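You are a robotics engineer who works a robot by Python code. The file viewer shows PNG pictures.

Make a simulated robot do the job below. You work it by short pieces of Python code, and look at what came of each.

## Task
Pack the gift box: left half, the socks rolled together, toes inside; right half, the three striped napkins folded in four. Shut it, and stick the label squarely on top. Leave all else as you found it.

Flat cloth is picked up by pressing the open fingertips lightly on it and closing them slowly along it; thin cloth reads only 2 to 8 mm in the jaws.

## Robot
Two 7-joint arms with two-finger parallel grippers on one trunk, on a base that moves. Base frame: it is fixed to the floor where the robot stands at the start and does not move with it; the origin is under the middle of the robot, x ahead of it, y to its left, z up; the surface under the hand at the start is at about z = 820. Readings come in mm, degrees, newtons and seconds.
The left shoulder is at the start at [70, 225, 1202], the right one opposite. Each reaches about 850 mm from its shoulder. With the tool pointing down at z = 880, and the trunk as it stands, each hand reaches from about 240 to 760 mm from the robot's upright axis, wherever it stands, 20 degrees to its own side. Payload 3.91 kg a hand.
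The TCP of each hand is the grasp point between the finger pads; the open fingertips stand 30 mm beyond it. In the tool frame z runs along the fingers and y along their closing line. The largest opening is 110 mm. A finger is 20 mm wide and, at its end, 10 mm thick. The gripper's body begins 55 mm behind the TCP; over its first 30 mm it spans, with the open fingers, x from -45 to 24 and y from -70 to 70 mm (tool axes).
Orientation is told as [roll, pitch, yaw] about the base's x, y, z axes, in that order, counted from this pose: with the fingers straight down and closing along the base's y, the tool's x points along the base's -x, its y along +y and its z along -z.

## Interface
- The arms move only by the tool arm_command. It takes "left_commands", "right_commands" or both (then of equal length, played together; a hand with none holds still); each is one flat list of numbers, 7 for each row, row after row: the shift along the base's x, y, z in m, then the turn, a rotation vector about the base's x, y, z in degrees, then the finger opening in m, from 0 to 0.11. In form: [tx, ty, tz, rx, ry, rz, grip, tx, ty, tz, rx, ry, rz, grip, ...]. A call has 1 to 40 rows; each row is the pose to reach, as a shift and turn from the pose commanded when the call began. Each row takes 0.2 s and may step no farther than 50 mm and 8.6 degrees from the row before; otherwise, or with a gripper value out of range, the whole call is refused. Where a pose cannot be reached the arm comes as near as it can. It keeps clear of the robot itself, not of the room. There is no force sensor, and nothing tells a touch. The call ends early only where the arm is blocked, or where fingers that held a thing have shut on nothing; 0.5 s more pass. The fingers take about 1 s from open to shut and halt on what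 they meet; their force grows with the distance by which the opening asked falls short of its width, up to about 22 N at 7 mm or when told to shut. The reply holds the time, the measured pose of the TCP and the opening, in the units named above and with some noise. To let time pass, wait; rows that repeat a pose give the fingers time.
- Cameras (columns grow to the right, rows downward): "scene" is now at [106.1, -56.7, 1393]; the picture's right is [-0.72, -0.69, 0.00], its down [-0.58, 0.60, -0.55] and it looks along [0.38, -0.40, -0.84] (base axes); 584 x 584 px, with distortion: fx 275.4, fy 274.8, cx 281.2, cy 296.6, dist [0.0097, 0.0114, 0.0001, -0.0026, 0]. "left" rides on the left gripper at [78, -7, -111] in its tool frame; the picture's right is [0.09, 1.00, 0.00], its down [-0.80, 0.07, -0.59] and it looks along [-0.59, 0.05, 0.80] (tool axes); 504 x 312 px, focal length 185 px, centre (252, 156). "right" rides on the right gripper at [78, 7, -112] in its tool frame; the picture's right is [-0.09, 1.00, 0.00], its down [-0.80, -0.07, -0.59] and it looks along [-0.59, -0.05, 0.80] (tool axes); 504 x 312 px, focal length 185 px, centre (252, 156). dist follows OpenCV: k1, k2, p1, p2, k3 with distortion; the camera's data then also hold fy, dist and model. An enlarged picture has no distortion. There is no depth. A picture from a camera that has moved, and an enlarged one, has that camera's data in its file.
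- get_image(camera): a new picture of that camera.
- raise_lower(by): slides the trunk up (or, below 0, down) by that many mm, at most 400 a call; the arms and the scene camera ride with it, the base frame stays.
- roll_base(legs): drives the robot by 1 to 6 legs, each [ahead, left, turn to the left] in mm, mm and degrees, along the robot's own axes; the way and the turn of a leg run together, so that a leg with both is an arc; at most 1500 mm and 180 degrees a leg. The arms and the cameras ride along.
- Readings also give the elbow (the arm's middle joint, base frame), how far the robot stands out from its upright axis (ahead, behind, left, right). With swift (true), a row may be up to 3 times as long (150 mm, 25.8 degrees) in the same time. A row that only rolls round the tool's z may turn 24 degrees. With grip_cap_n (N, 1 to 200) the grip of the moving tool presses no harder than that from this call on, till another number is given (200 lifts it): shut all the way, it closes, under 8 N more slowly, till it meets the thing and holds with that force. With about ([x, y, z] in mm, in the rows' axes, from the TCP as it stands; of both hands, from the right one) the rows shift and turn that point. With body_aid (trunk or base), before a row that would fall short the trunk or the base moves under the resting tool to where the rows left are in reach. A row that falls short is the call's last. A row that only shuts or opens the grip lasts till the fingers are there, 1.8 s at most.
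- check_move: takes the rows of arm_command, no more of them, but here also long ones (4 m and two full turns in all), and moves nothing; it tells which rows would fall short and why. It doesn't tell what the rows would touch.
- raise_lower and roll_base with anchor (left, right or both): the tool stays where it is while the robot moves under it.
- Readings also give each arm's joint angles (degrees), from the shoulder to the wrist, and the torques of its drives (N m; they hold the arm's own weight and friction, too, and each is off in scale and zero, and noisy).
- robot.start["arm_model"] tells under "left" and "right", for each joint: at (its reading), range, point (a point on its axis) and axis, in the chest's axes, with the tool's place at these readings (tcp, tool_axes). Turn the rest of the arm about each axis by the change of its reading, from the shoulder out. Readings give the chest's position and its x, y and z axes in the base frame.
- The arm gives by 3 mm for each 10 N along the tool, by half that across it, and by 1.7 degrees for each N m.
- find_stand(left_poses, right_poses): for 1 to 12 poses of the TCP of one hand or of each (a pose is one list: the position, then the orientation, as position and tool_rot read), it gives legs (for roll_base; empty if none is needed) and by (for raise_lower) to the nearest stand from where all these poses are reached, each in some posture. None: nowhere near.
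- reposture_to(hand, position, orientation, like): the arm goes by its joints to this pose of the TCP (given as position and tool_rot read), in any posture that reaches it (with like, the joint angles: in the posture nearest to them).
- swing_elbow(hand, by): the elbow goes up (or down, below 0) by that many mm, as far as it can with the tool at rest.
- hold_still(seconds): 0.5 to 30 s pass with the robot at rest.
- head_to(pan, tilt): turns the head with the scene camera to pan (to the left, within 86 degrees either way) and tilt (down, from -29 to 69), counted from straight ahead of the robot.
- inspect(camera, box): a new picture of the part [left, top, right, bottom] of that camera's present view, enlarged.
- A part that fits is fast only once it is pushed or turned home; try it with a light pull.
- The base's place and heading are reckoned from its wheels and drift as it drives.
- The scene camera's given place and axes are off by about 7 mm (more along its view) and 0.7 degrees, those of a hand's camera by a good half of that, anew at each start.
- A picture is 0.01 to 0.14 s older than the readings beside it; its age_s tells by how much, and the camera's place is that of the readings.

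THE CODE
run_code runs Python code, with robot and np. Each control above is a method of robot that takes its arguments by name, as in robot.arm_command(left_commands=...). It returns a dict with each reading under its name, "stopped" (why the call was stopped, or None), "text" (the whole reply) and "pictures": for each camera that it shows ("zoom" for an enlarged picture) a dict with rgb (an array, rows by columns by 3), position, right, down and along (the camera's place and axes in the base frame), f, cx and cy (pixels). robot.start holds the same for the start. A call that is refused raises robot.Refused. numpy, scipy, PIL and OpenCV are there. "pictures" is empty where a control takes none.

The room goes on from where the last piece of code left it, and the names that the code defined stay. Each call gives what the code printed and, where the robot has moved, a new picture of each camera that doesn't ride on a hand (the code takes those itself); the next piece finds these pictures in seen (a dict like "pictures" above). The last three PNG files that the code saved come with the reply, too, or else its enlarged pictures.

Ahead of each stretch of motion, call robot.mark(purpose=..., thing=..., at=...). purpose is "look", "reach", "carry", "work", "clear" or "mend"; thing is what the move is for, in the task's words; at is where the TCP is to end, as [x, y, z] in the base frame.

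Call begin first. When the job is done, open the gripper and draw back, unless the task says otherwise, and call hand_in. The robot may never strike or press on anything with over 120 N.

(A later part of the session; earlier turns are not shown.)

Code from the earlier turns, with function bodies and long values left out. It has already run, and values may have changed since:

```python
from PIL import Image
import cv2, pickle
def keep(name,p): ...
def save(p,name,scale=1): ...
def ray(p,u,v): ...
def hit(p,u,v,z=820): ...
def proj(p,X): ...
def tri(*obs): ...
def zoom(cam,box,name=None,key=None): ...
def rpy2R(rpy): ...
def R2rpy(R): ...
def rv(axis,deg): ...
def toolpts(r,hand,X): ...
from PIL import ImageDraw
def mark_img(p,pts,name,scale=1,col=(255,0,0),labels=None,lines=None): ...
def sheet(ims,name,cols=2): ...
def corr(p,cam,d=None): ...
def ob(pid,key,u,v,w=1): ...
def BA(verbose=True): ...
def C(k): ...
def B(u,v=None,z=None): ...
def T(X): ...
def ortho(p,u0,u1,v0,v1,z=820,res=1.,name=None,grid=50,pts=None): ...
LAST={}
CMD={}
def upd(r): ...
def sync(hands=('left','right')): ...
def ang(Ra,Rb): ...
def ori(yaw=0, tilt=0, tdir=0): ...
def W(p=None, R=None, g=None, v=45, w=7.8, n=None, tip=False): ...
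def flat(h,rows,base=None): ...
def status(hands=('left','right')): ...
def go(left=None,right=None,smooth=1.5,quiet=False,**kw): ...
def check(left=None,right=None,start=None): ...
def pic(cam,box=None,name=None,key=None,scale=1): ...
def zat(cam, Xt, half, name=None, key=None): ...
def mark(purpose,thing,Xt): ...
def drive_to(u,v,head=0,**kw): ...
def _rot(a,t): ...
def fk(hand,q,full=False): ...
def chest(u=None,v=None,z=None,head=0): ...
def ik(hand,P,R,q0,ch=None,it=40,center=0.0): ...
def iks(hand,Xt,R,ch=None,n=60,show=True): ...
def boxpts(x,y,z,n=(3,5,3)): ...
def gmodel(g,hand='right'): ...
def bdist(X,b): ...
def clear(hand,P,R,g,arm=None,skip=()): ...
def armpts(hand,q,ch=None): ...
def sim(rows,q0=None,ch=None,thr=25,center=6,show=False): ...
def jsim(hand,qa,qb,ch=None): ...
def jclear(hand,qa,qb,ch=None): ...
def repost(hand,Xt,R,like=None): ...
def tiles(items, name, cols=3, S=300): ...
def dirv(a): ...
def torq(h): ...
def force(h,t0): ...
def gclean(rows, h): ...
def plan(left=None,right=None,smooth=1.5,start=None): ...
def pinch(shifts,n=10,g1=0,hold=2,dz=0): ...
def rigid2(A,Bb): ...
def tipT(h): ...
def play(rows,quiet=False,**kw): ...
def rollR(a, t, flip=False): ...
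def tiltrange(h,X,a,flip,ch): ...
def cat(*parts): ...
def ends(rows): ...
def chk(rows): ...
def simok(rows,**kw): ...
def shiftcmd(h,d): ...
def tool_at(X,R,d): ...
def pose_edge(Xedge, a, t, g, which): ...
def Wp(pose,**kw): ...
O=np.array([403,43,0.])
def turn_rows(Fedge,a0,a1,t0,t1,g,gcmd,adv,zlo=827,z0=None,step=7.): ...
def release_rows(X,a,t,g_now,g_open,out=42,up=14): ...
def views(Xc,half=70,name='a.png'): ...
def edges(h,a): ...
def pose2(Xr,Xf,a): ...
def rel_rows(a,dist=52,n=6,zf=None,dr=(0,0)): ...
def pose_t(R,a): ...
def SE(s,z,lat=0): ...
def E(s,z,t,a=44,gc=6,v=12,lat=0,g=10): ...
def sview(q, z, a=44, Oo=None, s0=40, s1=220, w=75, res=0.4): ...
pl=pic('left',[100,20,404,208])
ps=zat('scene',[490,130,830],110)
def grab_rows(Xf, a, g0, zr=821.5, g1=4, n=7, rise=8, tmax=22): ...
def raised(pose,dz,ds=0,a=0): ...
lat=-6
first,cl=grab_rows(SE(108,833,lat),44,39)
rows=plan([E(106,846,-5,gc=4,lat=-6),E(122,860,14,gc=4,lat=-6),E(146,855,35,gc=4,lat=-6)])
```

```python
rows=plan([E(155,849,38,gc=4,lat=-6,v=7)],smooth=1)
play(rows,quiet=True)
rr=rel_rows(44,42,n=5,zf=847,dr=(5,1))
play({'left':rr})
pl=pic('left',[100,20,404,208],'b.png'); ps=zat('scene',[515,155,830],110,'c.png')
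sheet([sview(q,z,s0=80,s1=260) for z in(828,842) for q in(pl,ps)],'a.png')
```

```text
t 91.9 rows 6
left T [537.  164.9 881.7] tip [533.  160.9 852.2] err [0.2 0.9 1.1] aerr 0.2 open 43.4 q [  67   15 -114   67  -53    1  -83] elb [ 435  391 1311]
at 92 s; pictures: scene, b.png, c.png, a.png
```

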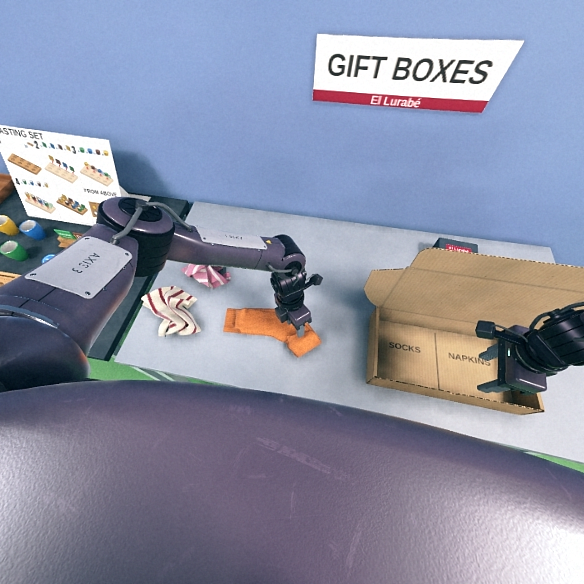

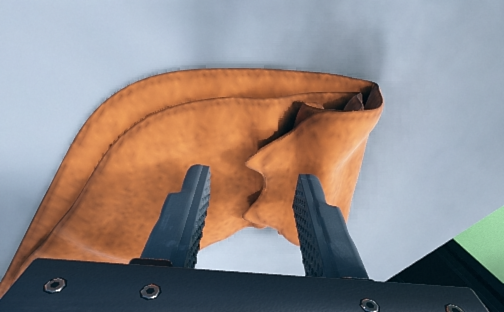

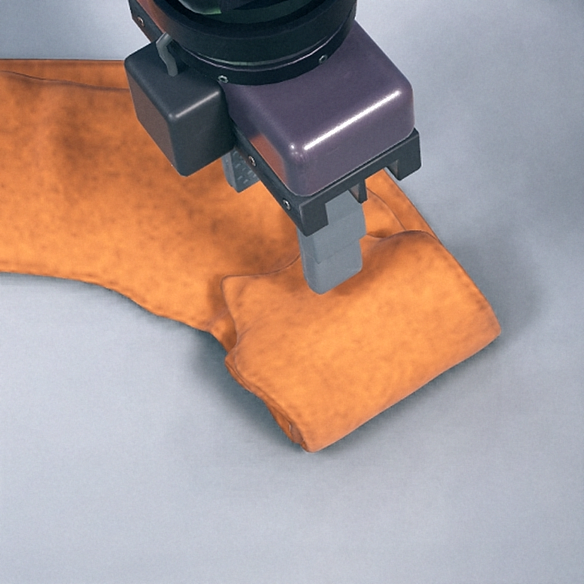

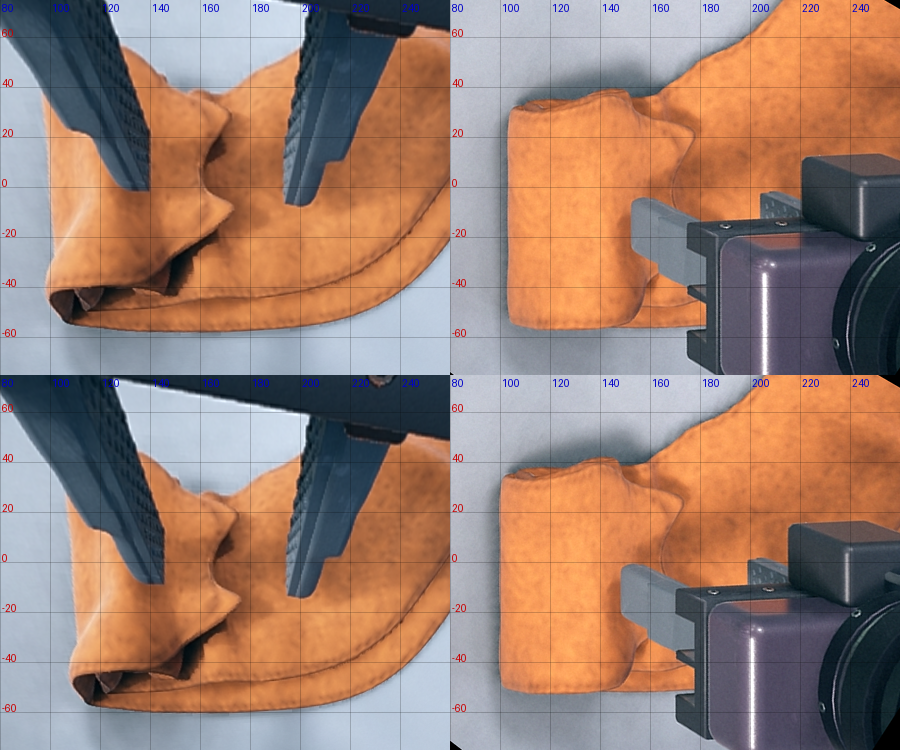

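```python
def gather_rows(Xr0,Xf0,Xf1,a,gend,gcmd,n=9,zr=821.2,tmax=32):
    Xr0,Xf0,Xf1=map(np.array,(Xr0,Xf0,Xf1)); g0=min(108,np.linalg.norm(Xf0-Xr0)); gs=np.linspace(g0,gcmd,n+1); out=[]
    def P_(j):
        ga=max(gs[j],gend); f=(g0-ga)/(g0-gend); X=Xf0+(Xf1-Xf0)*f
        t=-min(tmax,np.degrees(np.arcsin(np.clip((X[2]-zr)/(ga+8),-.5,.9)))); return pose_edge(X,a,t,ga,1)
    for i in range(1,n+3):
        P,R,_=P_(min(i-1,n)); out.append((P,R,gs[min(i,n)]))
    return P_(0),out
lat=-8
first,cl=gather_rows(SE(96,822,lat),SE(184,833,lat),SE(146,834,lat),44,18,10,n=10)
rows=plan([Wp(raised(CMD['left'],10),v=10),Wp(raised(first,30),v=20,n=2.5),Wp(first,v=10)])
rows=cat(rows,{'left':cl}); simok(rows)
mark('work','the socks',T(cl[-1][0]))
play(rows,grip_cap_n=12)
pic('left',[100,30,404,218],'a.png');zat('scene',[505,140,835],80,'b.png')
```

```text
left rows 20 ikerr 0.0 qmin [  44   -1 -112   60  -67  -65  -84] qmax [ 66  15 -97  73 -55   1 -72] 
   near {('finger', 'table'): (3, 7)}
t 97.2 rows 20
left T [497.3 124.  856. ] tip [508.1 134.3 829.9] err [-0.   1.1  0.3] aerr 0.3 open 13.6 q [  59   -9 -124   61  -69  -40  -54] elb [ 412  265 1269]
at 97 s; pictures: scene, a.png, b.png
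```

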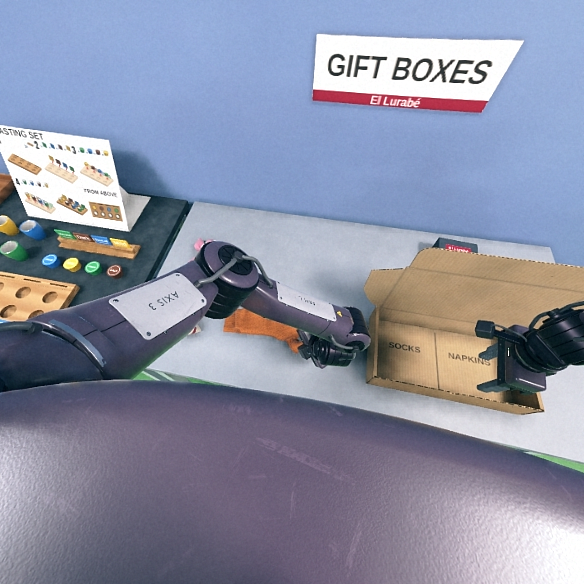

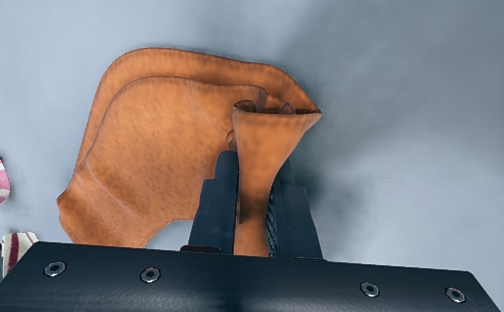

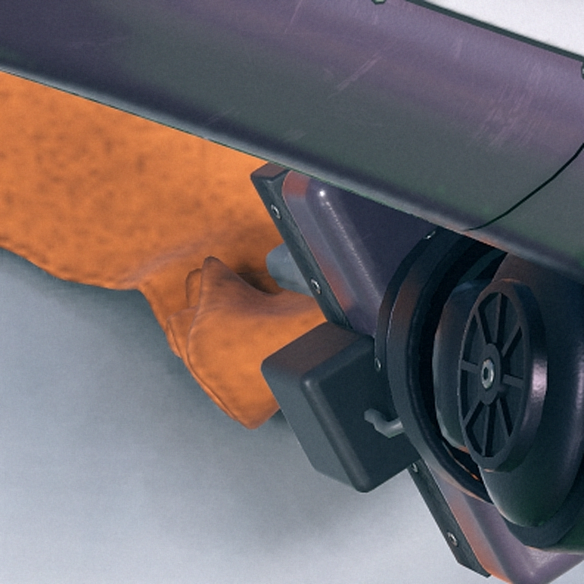

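```python
def EP(X,t,a,g,gc,v=12):
    P,R,_=pose_edge(X,a,t,g,1); return W(T(P),R,gc,v=v)
rows=plan([EP(SE(146,840,-8),-5,45,15,10),EP(SE(153,845,-8),20,48,15,10),EP(SE(163,845,-7),44,50,15,10)]); simok(rows)
mark('work','the socks',T(rows['left'][-1][0]))
play(rows)
pic('left',[100,30,404,218],'a.png');zat('scene',[515,155,835],80,'b.png')
```

```text
left rows 11 ikerr 0.0 qmin [  57   -6 -118   23  -67  -42 -107] qmax [ 59  16 -97  70 -59  51 -59] 
   near {('finger', 'table'): (6, 0)}
t 100.1 rows 11
left T [535.6 163.  872.2] tip [522.1 147.1 850.6] err [ 0.5 -0.   0.4] aerr 0.3 open 10.8 q [  60    7 -117   32  -53   50  -98] elb [ 421  346 1271]
at 100 s; pictures: scene, a.png, b.png
```

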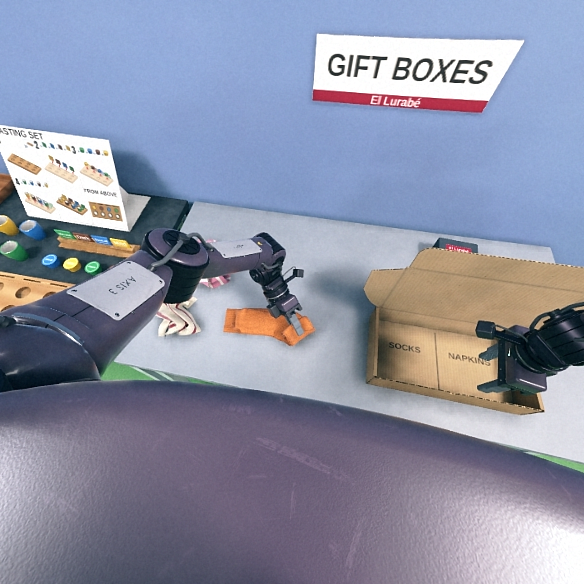

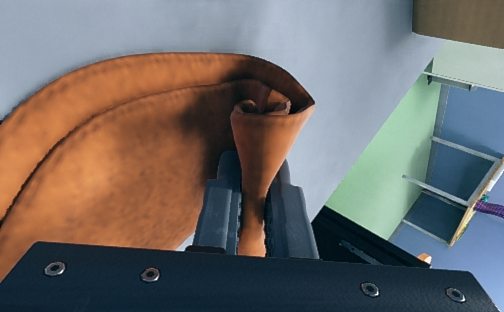

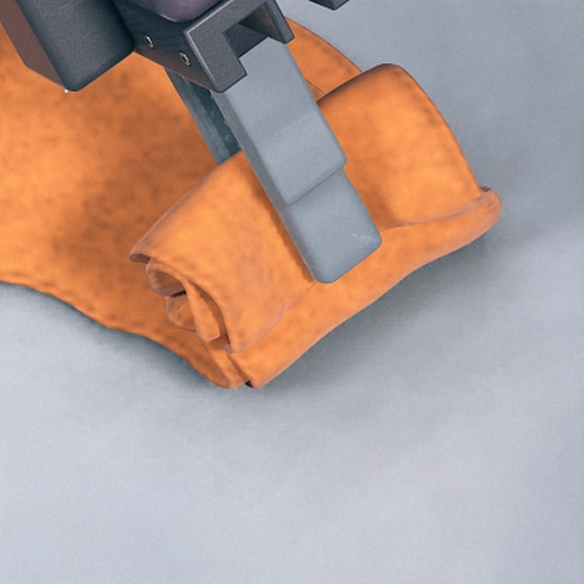

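```python
rows=plan([EP(SE(170,845,-6),44,52,15,10,v=8)],smooth=0.5)
st_=dict(CMD); CMD['left']=rows['left'][-1]; rr=rel_rows(52,52,n=6,zf=844,dr=(8,2)); CMD.update(st_)
play(cat(rows,{'left':rr}))
def look_roll(Xc,a,name='a.png',zs=(828,845)):
    pl=pic('left',[80,10,424,223]); ps=zat('scene',Xc,115)
    Oo=np.array([Xc[0],Xc[1],0.])
    ims=[sview(q,z,a,Oo,-90,110,80) for z in zs for q in(pl,ps)]
    sheet(ims,name); sheet([Image.fromarray(pl['rgb']).resize((943,584),Image.LANCZOS),Image.fromarray(ps['rgb'])],'b.png')
    return pl,ps
look_roll([532,160,835],52)
```

```text
t 107.8 rows 9
left T [549.  181.9 879.5] tip [545.  176.6 850.3] err [0.2 0.4 0.3] aerr 0.2 open 53.0 q [  65   19 -109   65  -53    2  -81] elb [ 425  409 1301]
at 108 s; pictures: scene, a.png, b.png
```

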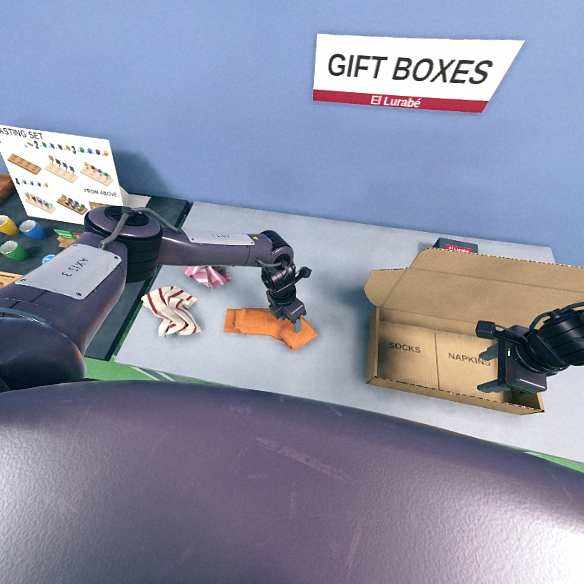

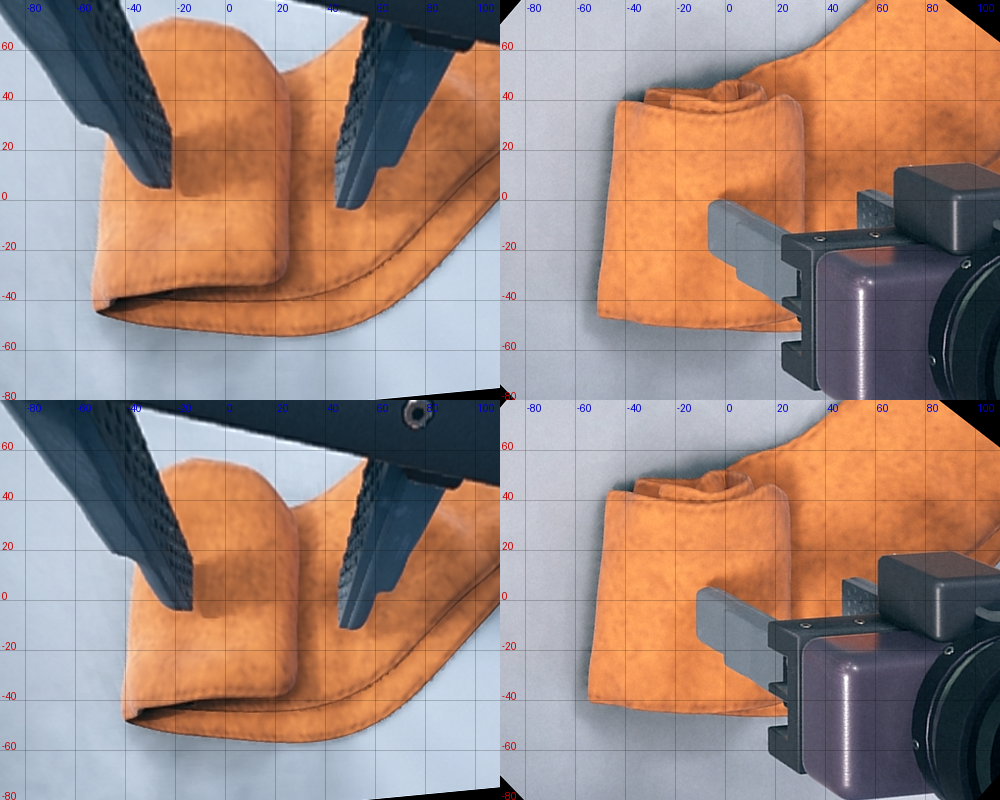

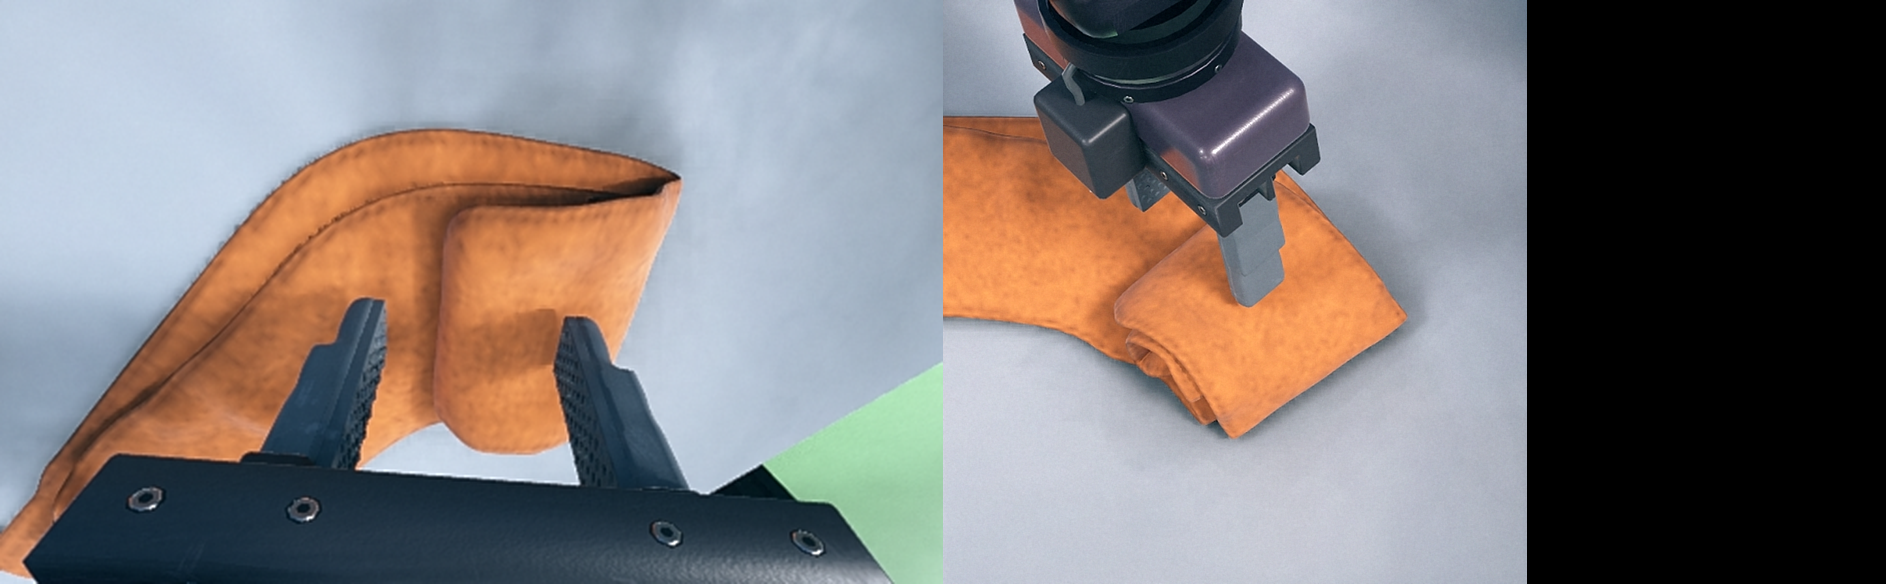

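```python
Oo=np.array([532,160,0.])
def LE(s,z,lat=0,a=48): return Oo+dirv(a)*s+dirv(a+90)*lat+[0,0,z]
first,cl=gather_rows(LE(-55,822,-4),LE(37,836,-4),LE(-30,835,-4),48,18,10,n=10,tmax=25)
rows=plan([Wp(raised(CMD['left'],10),v=10),Wp(raised(first,32),v=20,n=2.5),Wp(first,v=10)])
rows=cat(rows,{'left':cl}); simok(rows)
mark('work','the socks',T(cl[-1][0]))
play(rows,grip_cap_n=12)
pic('left',[100,30,404,218],'a.png');ps=zat('scene',[520,230,835],210,'b.png')
ortho(ps,400,640,60,420,z=824,res=0.5,grid=20,name='c.png')
```

```text
left rows 21 ikerr 0.0 qmin [  45    0 -108   59  -68  -60  -82] qmax [ 64  19 -94  72 -55   1 -71] 
   near {('finger', 'table'): (3, 8)}
t 113.1 rows 21
left T [500.6 119.7 858.4] tip [509.1 129.2 831.2] err [-0.3  0.2  0. ] aerr 0.2 open 17.7 q [  58   -6 -117   60  -68  -39  -57] elb [ 412  279 1266]
at 113 s; pictures: scene, a.png, b.png, c.png
```

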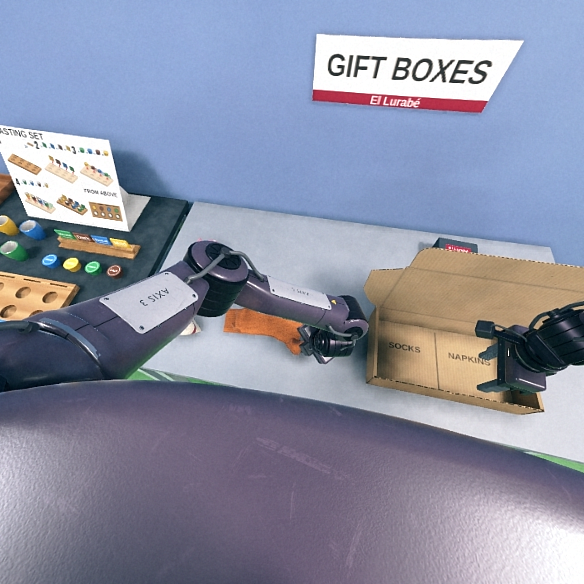

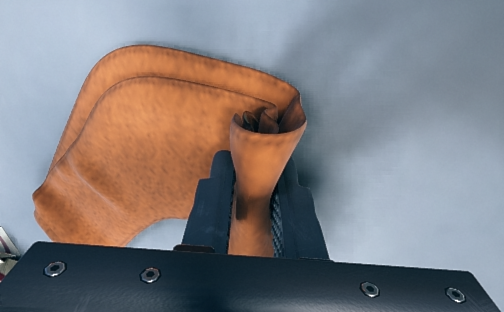

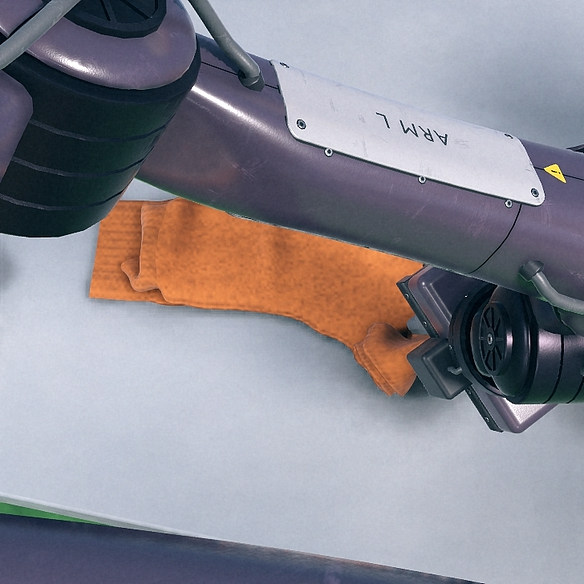

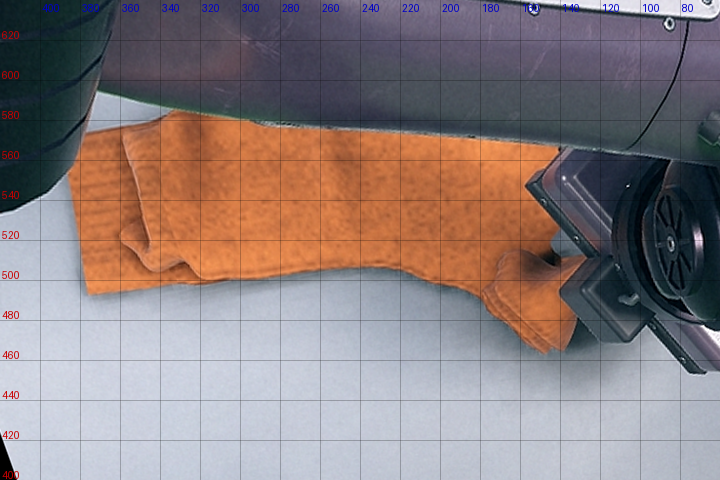

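```python
def turn_release(path,a,g,gc,dist=52,zf=845):
    rows=plan([EP(X,t,aa,g,gc) for X,t,aa in path])
    st_=dict(CMD); CMD['left']=rows['left'][-1]; o=LAST['left_opening']; LAST['left_opening']=g
    rr=rel_rows(a,dist,n=6,zf=zf,dr=(8,2)); CMD.update(st_); LAST['left_opening']=o
    rows=cat(rows,{'left':rr}); simok(rows); mark('work','the socks',T(rr[-1][0])); play(rows)
turn_release([(LE(-30,842,-4),0,49),(LE(-24,847,-4),26,52),(LE(-13,847,-4),50,56)],56,16,10,dist=48)
look_roll([532,160,835],56)
```

```text
left rows 19 ikerr 0.0 qmin [  55   -4 -117   23  -67  -39 -103] qmax [ 59  20 -95  68 -51  59 -61] 
   near {('finger', 'table'): (8, 0)}
EXTRA {'stopped in row 10 (left hand)': 'the held thing left the tool; the commanded pose is now the measured one'}
STOPPED stopped in row 10 (left hand): the held thing left the tool; the commanded pose is now the measured one
left T [529.5 153.7 875.1] tip [518.8 138.8 851.4] err [-14.7 -20.6  -6.6] aerr 20.1 open 11.2 q [  58   15 -104   48  -55   29  -93] elb [ 414  389 1272]
Traceback (most recent call last):
  File "code55", line 6, in <module>
    turn_release([(LE(-30,842,-4),0,49),(LE(-24,847,-4),26,52),(LE(-13,847,-4),50,56)],56,16,10,dist=48)
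    ~~~~~~~~~~~~^^^^^^^^^^^^^^^^^^^^^^^^^^^^^^^^^^^^^^^^^^^^^^^^^^^^^^^^^^^^^^^^^^^^^^^^^^^^^^^^^^^^^^^^
  File "code55", line 5, in turn_release
    rows=cat(rows,{'left':rr}); simok(rows); mark('work','the socks',T(rr[-1][0])); play(rows)
                                                                                    ~~~~^^^^^^
  File "code29", line 10, in play
    print('STOPPED',r['stopped']); status(rows.keys()); sync(rows.keys()); raise RuntimeError('stopped')
                                                                           ^^^^^^^^^^^^^^^^^^^^^^^^^^^^^
RuntimeError: stopped
at 116 s; pictures: scene
```

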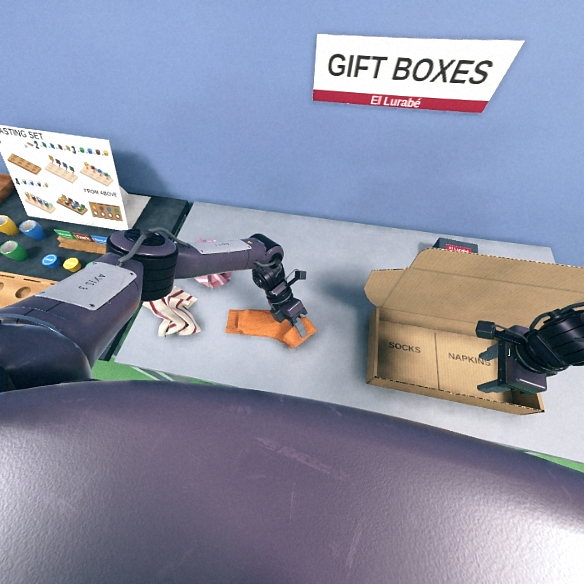

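```python
pic('left',[100,30,404,218],'a.png');zat('scene',[520,150,835],80,'b.png'); print(CMD['left'][2],pose_t(CMD['left'][1],54))
```

```text
52.847155355023645 37.900314658870826
at 116 s; pictures: a.png, b.png
```

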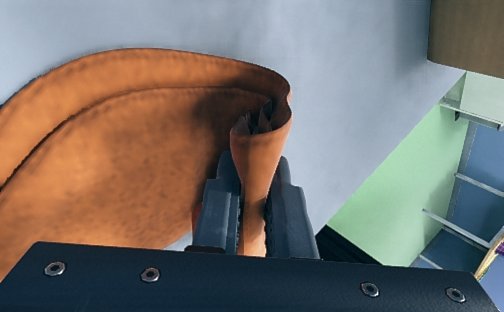

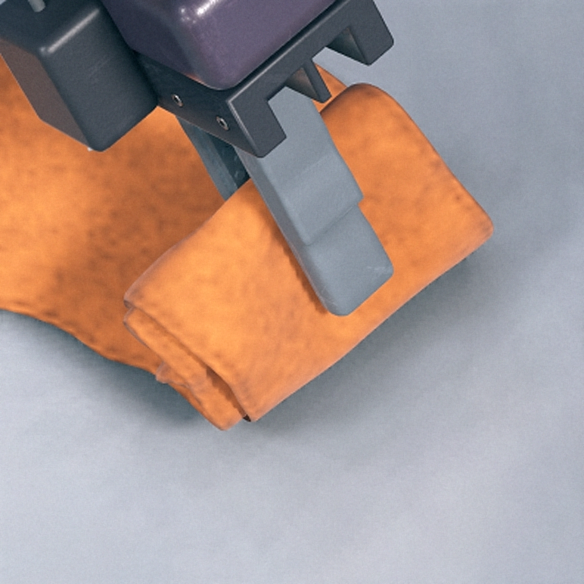

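```python
def setg(h,g): P,R,_=CMD[h]; CMD[h]=(P,R,float(g))
setg('left',10)
turn_release([(LE(-14,846,-4),50,56)],56,12,10,dist=48)
look_roll([532,160,835],56)
```

```text
left rows 11 ikerr 0.0 qmin [  56    5 -118   24  -57   -3  -97] qmax [ 60  20 -99  64 -49  59 -82] 
   near {('finger', 'table'): (18, 4)}
t 119.0 rows 11
left T [542.9 173.5 881. ] tip [538.9 167.4 851.9] err [-0.3  0.4  0.8] aerr 0.3 open 49.3 q [ 59  21 -99  65 -57  -4 -82] elb [ 412  415 1282]
at 119 s; pictures: scene, a.png, b.png
```

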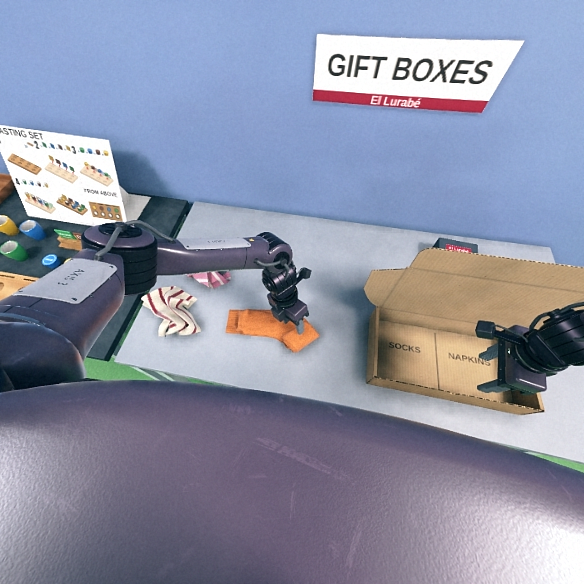

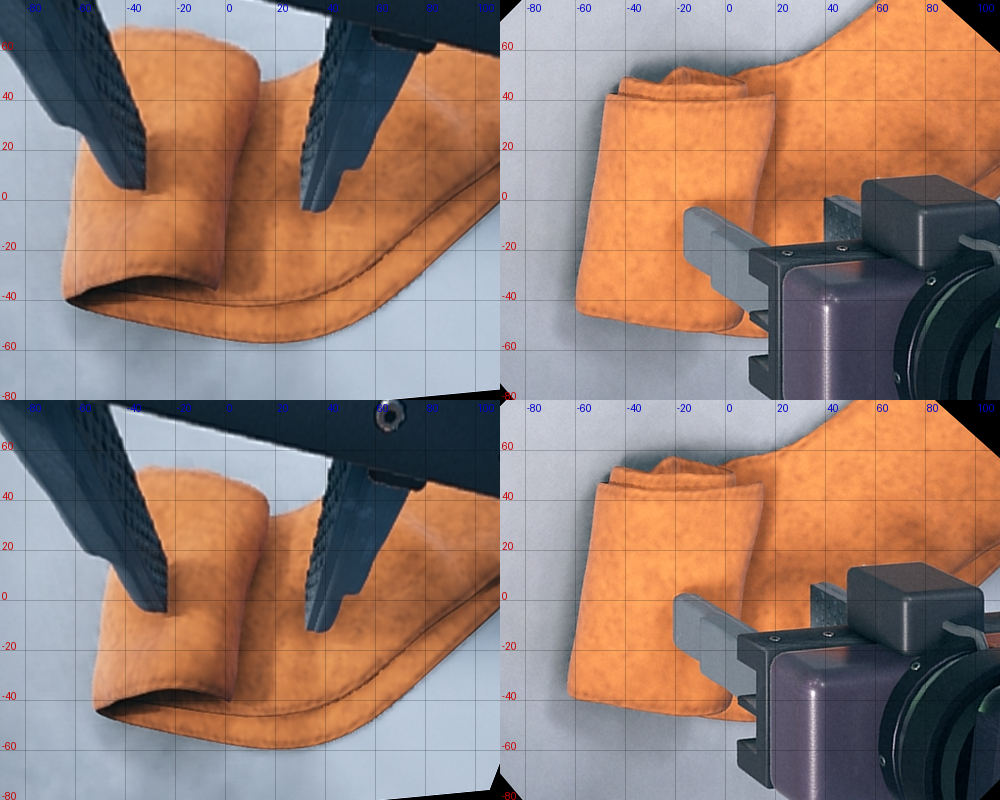

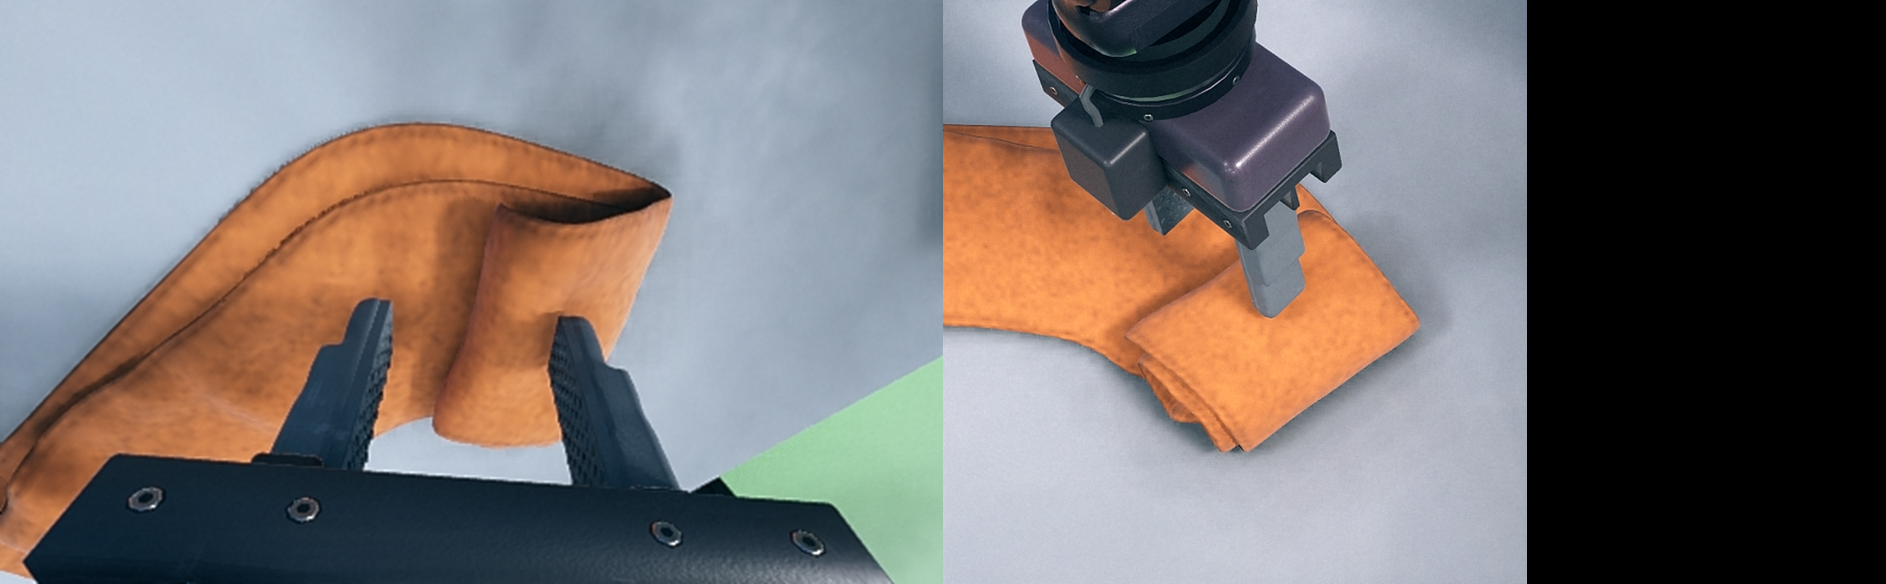

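```python
def grab2(Xrear,a,depth=34,zf=833,g1=0):
    return grab_rows(np.array([Xrear[0],Xrear[1],0.])+dirv(a)*depth+[0,0,zf],a,depth+7,g1=g1,rise=6)
Xrear=Oo+dirv(56)*-54+dirv(146)*3
first,cl=grab2(Xrear,47,depth=36,zf=833)
rows=plan([Wp(raised(CMD['left'],10),v=10),Wp(raised(first,30),v=20,n=2.5),Wp(first,v=10)])
rows=cat(rows,{'left':cl}); simok(rows)
mark('work','the socks',T(cl[-1][0]))
play(rows,grip_cap_n=11)
pic('left',[100,30,404,218],'a.png');zat('scene',[520,150,835],80,'b.png')
```

```text
left rows 19 ikerr 0.0 qmin [  49    3 -105   61  -67  -52  -83] qmax [ 60  20 -94  72 -58  -3 -68] 
   near {('finger', 'table'): (3, 9)}
t 123.8 rows 19
left T [513.5 132.7 860.7] tip [519.3 138.7 831.9] err [-0.8 -0.3  0.5] aerr 0.3 open 9.9 q [  58    3 -111   66  -63  -35  -68] elb [ 419  328 1268]
at 124 s; pictures: scene, a.png, b.png
```

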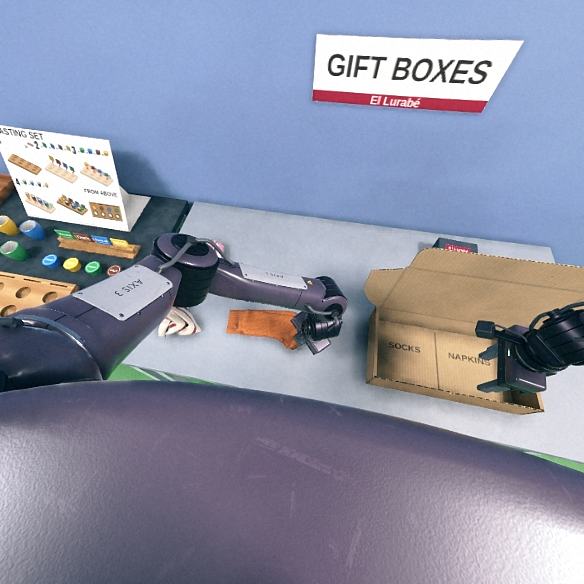

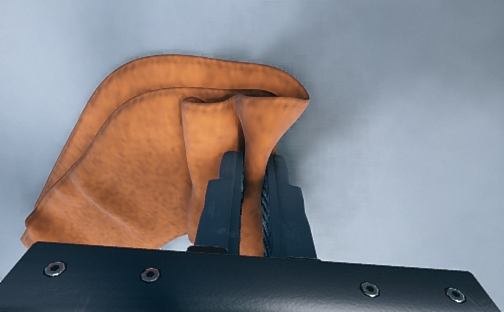

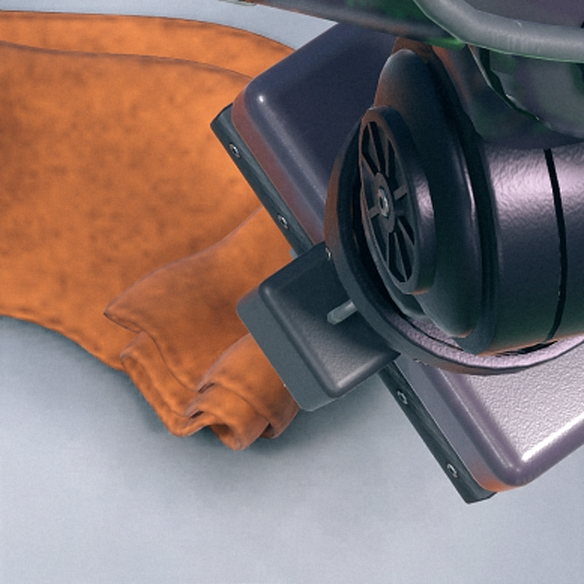

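```python
rows=plan([EP([526,149,852],-5,52,10,0,v=14),EP([542,181,871],10,68,10,0,v=14),EP([552,216,866],25,84,10,0,v=14),EP([555,238,851],38,92,10,0,v=10)]); simok(rows)
mark('work','the socks',T(rows['left'][-1][0]))
play(rows)
pic('left',[80,10,424,223],'a.png');ps=zat('scene',[545,230,835],110,'b.png')
ortho(ps,440,640,120,360,z=828,res=0.4,grid=20,name='c.png')
```

```text
left rows 14 ikerr 0.0 qmin [  43    5 -108   65  -63  -34  -73] qmax [ 58  40 -80  73 -43  14 -70] 
   near {('finger', 'table'): (14, 0)}
t 127.0 rows 14
left T [553.9 253.2 877.6] tip [554.6 234.8 853.9] err [-0.6  0.7 -0.1] aerr 0.3 open 8.7 q [ 45  42 -84  69 -40  15 -70] elb [ 335  514 1264]
at 127 s; pictures: scene, a.png, b.png, c.png
```

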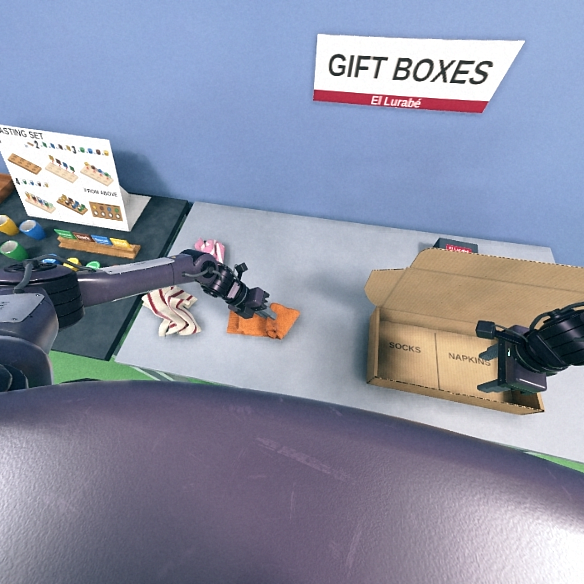

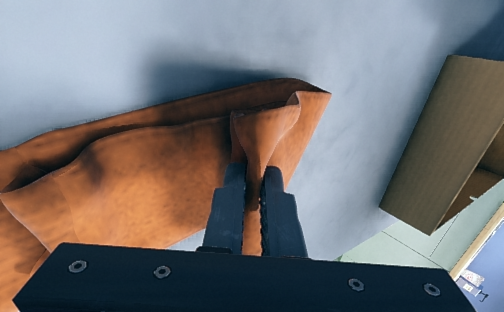

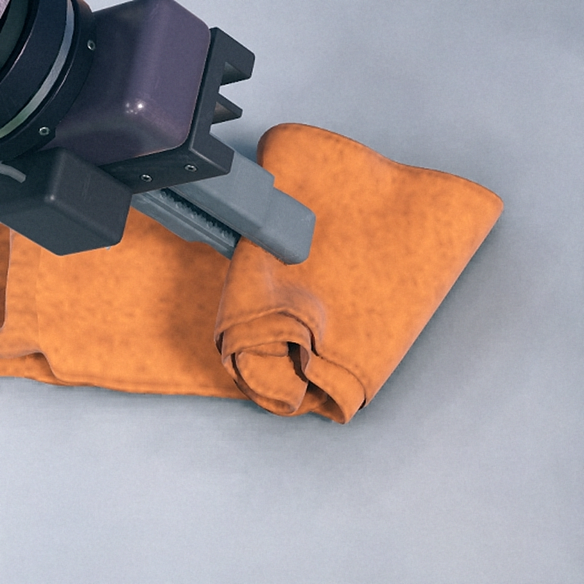

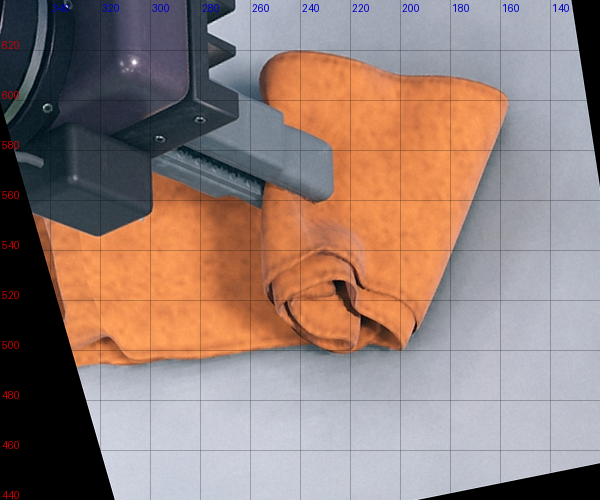

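```python
rr=rel_rows(92,46,n=6,zf=848,dr=(8,2))
play({'left':rr})
pl,ps=look_roll([552,235,835],92)
```

```text
t 129.2 rows 7
left T [553.6 268.7 883.1] tip [553.9 261.8 853.9] err [-0.4  0.7  0.5] aerr 0.2 open 46.2 q [ 52  38 -89  76 -52 -11 -59] elb [ 361  500 1280]
at 129 s; pictures: scene, a.png, b.png
```

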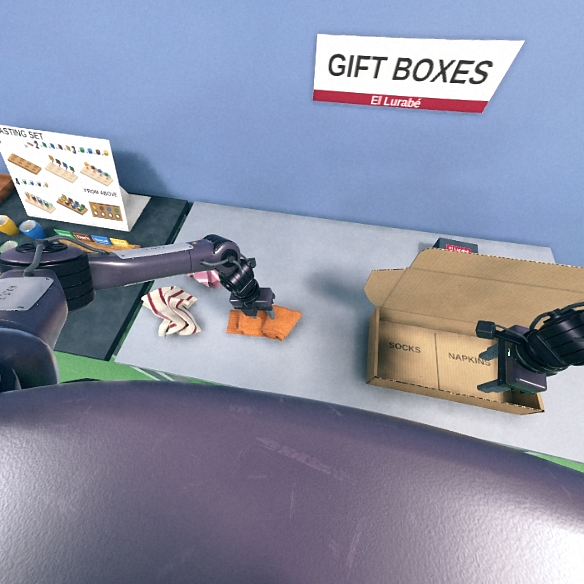

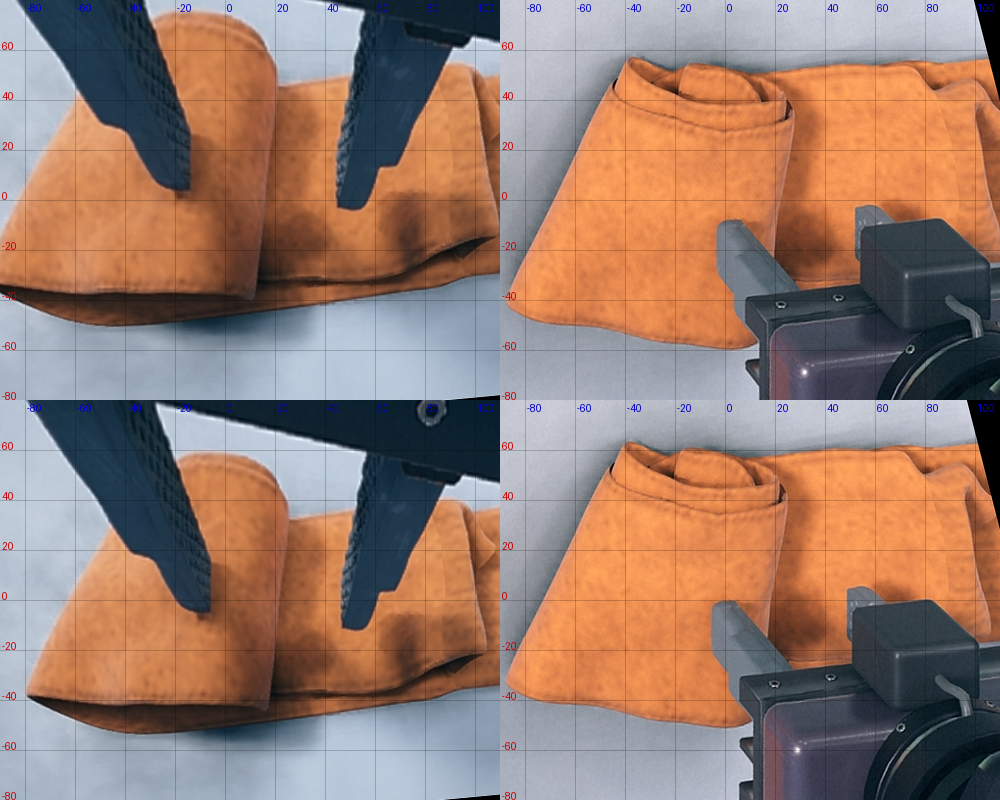

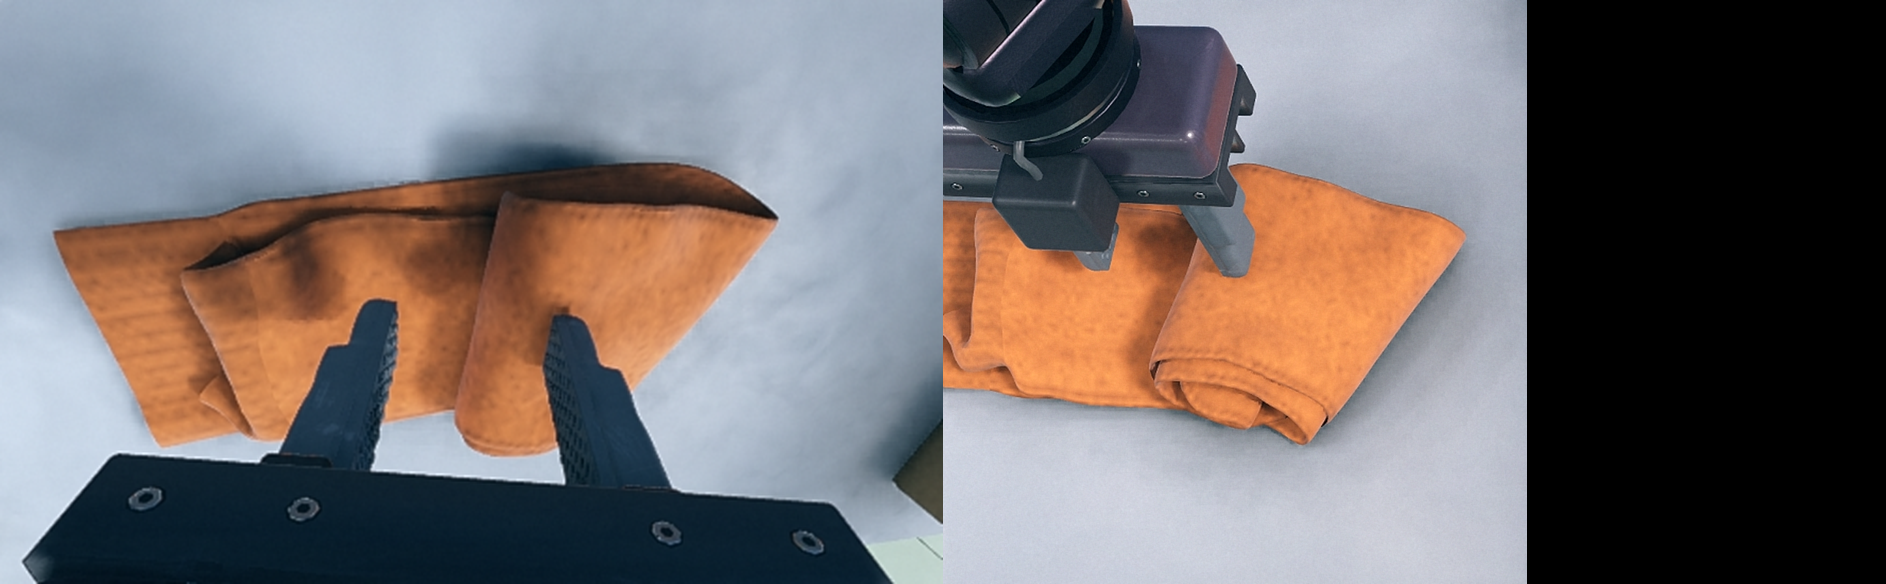

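```python
first,cl=grab2([550,174],75,depth=40,zf=835)
rows=plan([Wp(raised(CMD['left'],12),v=10),Wp(raised(first,34),v=22,n=2.5),Wp(first,v=10)])
rows=cat(rows,{'left':cl}); simok(rows)
mark('work','the socks',T(cl[-1][0]))
play(rows,grip_cap_n=11)
pic('left',[100,30,404,218],'a.png')
if LAST['left_opening']>5:
    rows=plan([EP([556,222,858],-3,78,10,0,v=14),EP([551,252,880],10,86,10,0,v=14),EP([546,284,874],25,94,10,0,v=14),EP([544,303,858],38,97,10,0,v=10)]); simok(rows)
    mark('work','the socks',T(rows['left'][-1][0]))
    play(rows)
    pic('left',[80,10,424,223],'b.png');ps=zat('scene',[545,290,835],110,'c.png')
```

```text
left rows 20 ikerr 0.0 qmin [  52    2 -100   47  -71  -42  -59] qmax [ 59  38 -88  76 -53 -11 -52] 
   near {('finger', 'table'): (3, 10)}
t 134.9 rows 20
left T [555.6 196.4 861. ] tip [558.5 207.3 833.2] err [-0.4  0.   0.4] aerr 0.2 open 8.4 q [  56    3 -103   50  -71  -35  -53] elb [ 414  323 1261]
left rows 14 ikerr 0.0 qmin [  41    5 -101   52  -70  -35  -70] qmax [ 58  50 -81  80 -39  17 -54] 
   near {('finger', 'table'): (14, 0)}
t 138.9 rows 14
left T [542.1 317.6 885.6] tip [544.3 299.3 862. ] err [-0.1  0.2  0.9] aerr 0.2 open 7.1 q [ 42  51 -82  73 -38  18 -70] elb [ 305  549 1281]
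at 139 s; pictures: scene, a.png, b.png, c.png
```

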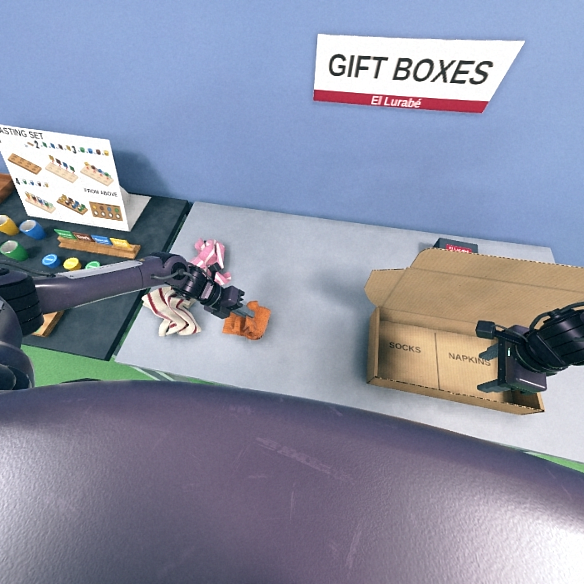

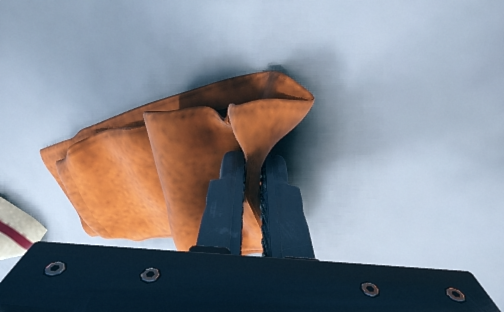

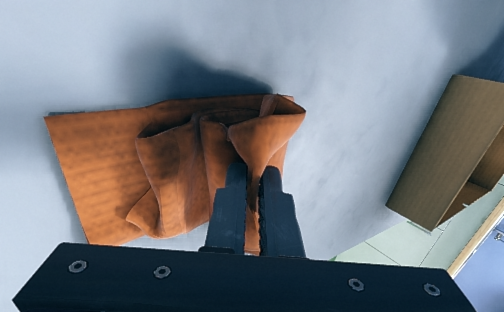

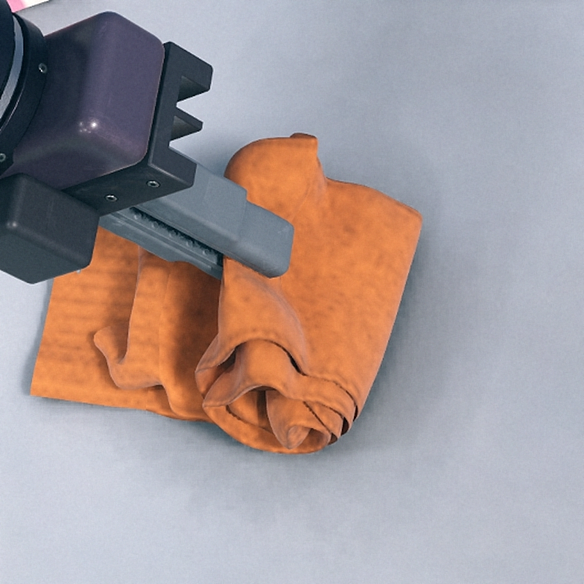

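```python
rr=rel_rows(97,46,n=6,zf=853,dr=(8,2))
play({'left':rr})
pl,ps=look_roll([543,300,835],95)
```

```text
t 140.9 rows 7
left T [540.6 334.6 888.1] tip [541.5 326.6 859.2] err [0.4 0.6 0.1] aerr 0.2 open 45.3 q [ 49  49 -86  80 -49  -7 -61] elb [ 327  543 1293]
at 141 s; pictures: scene, a.png, b.png
```

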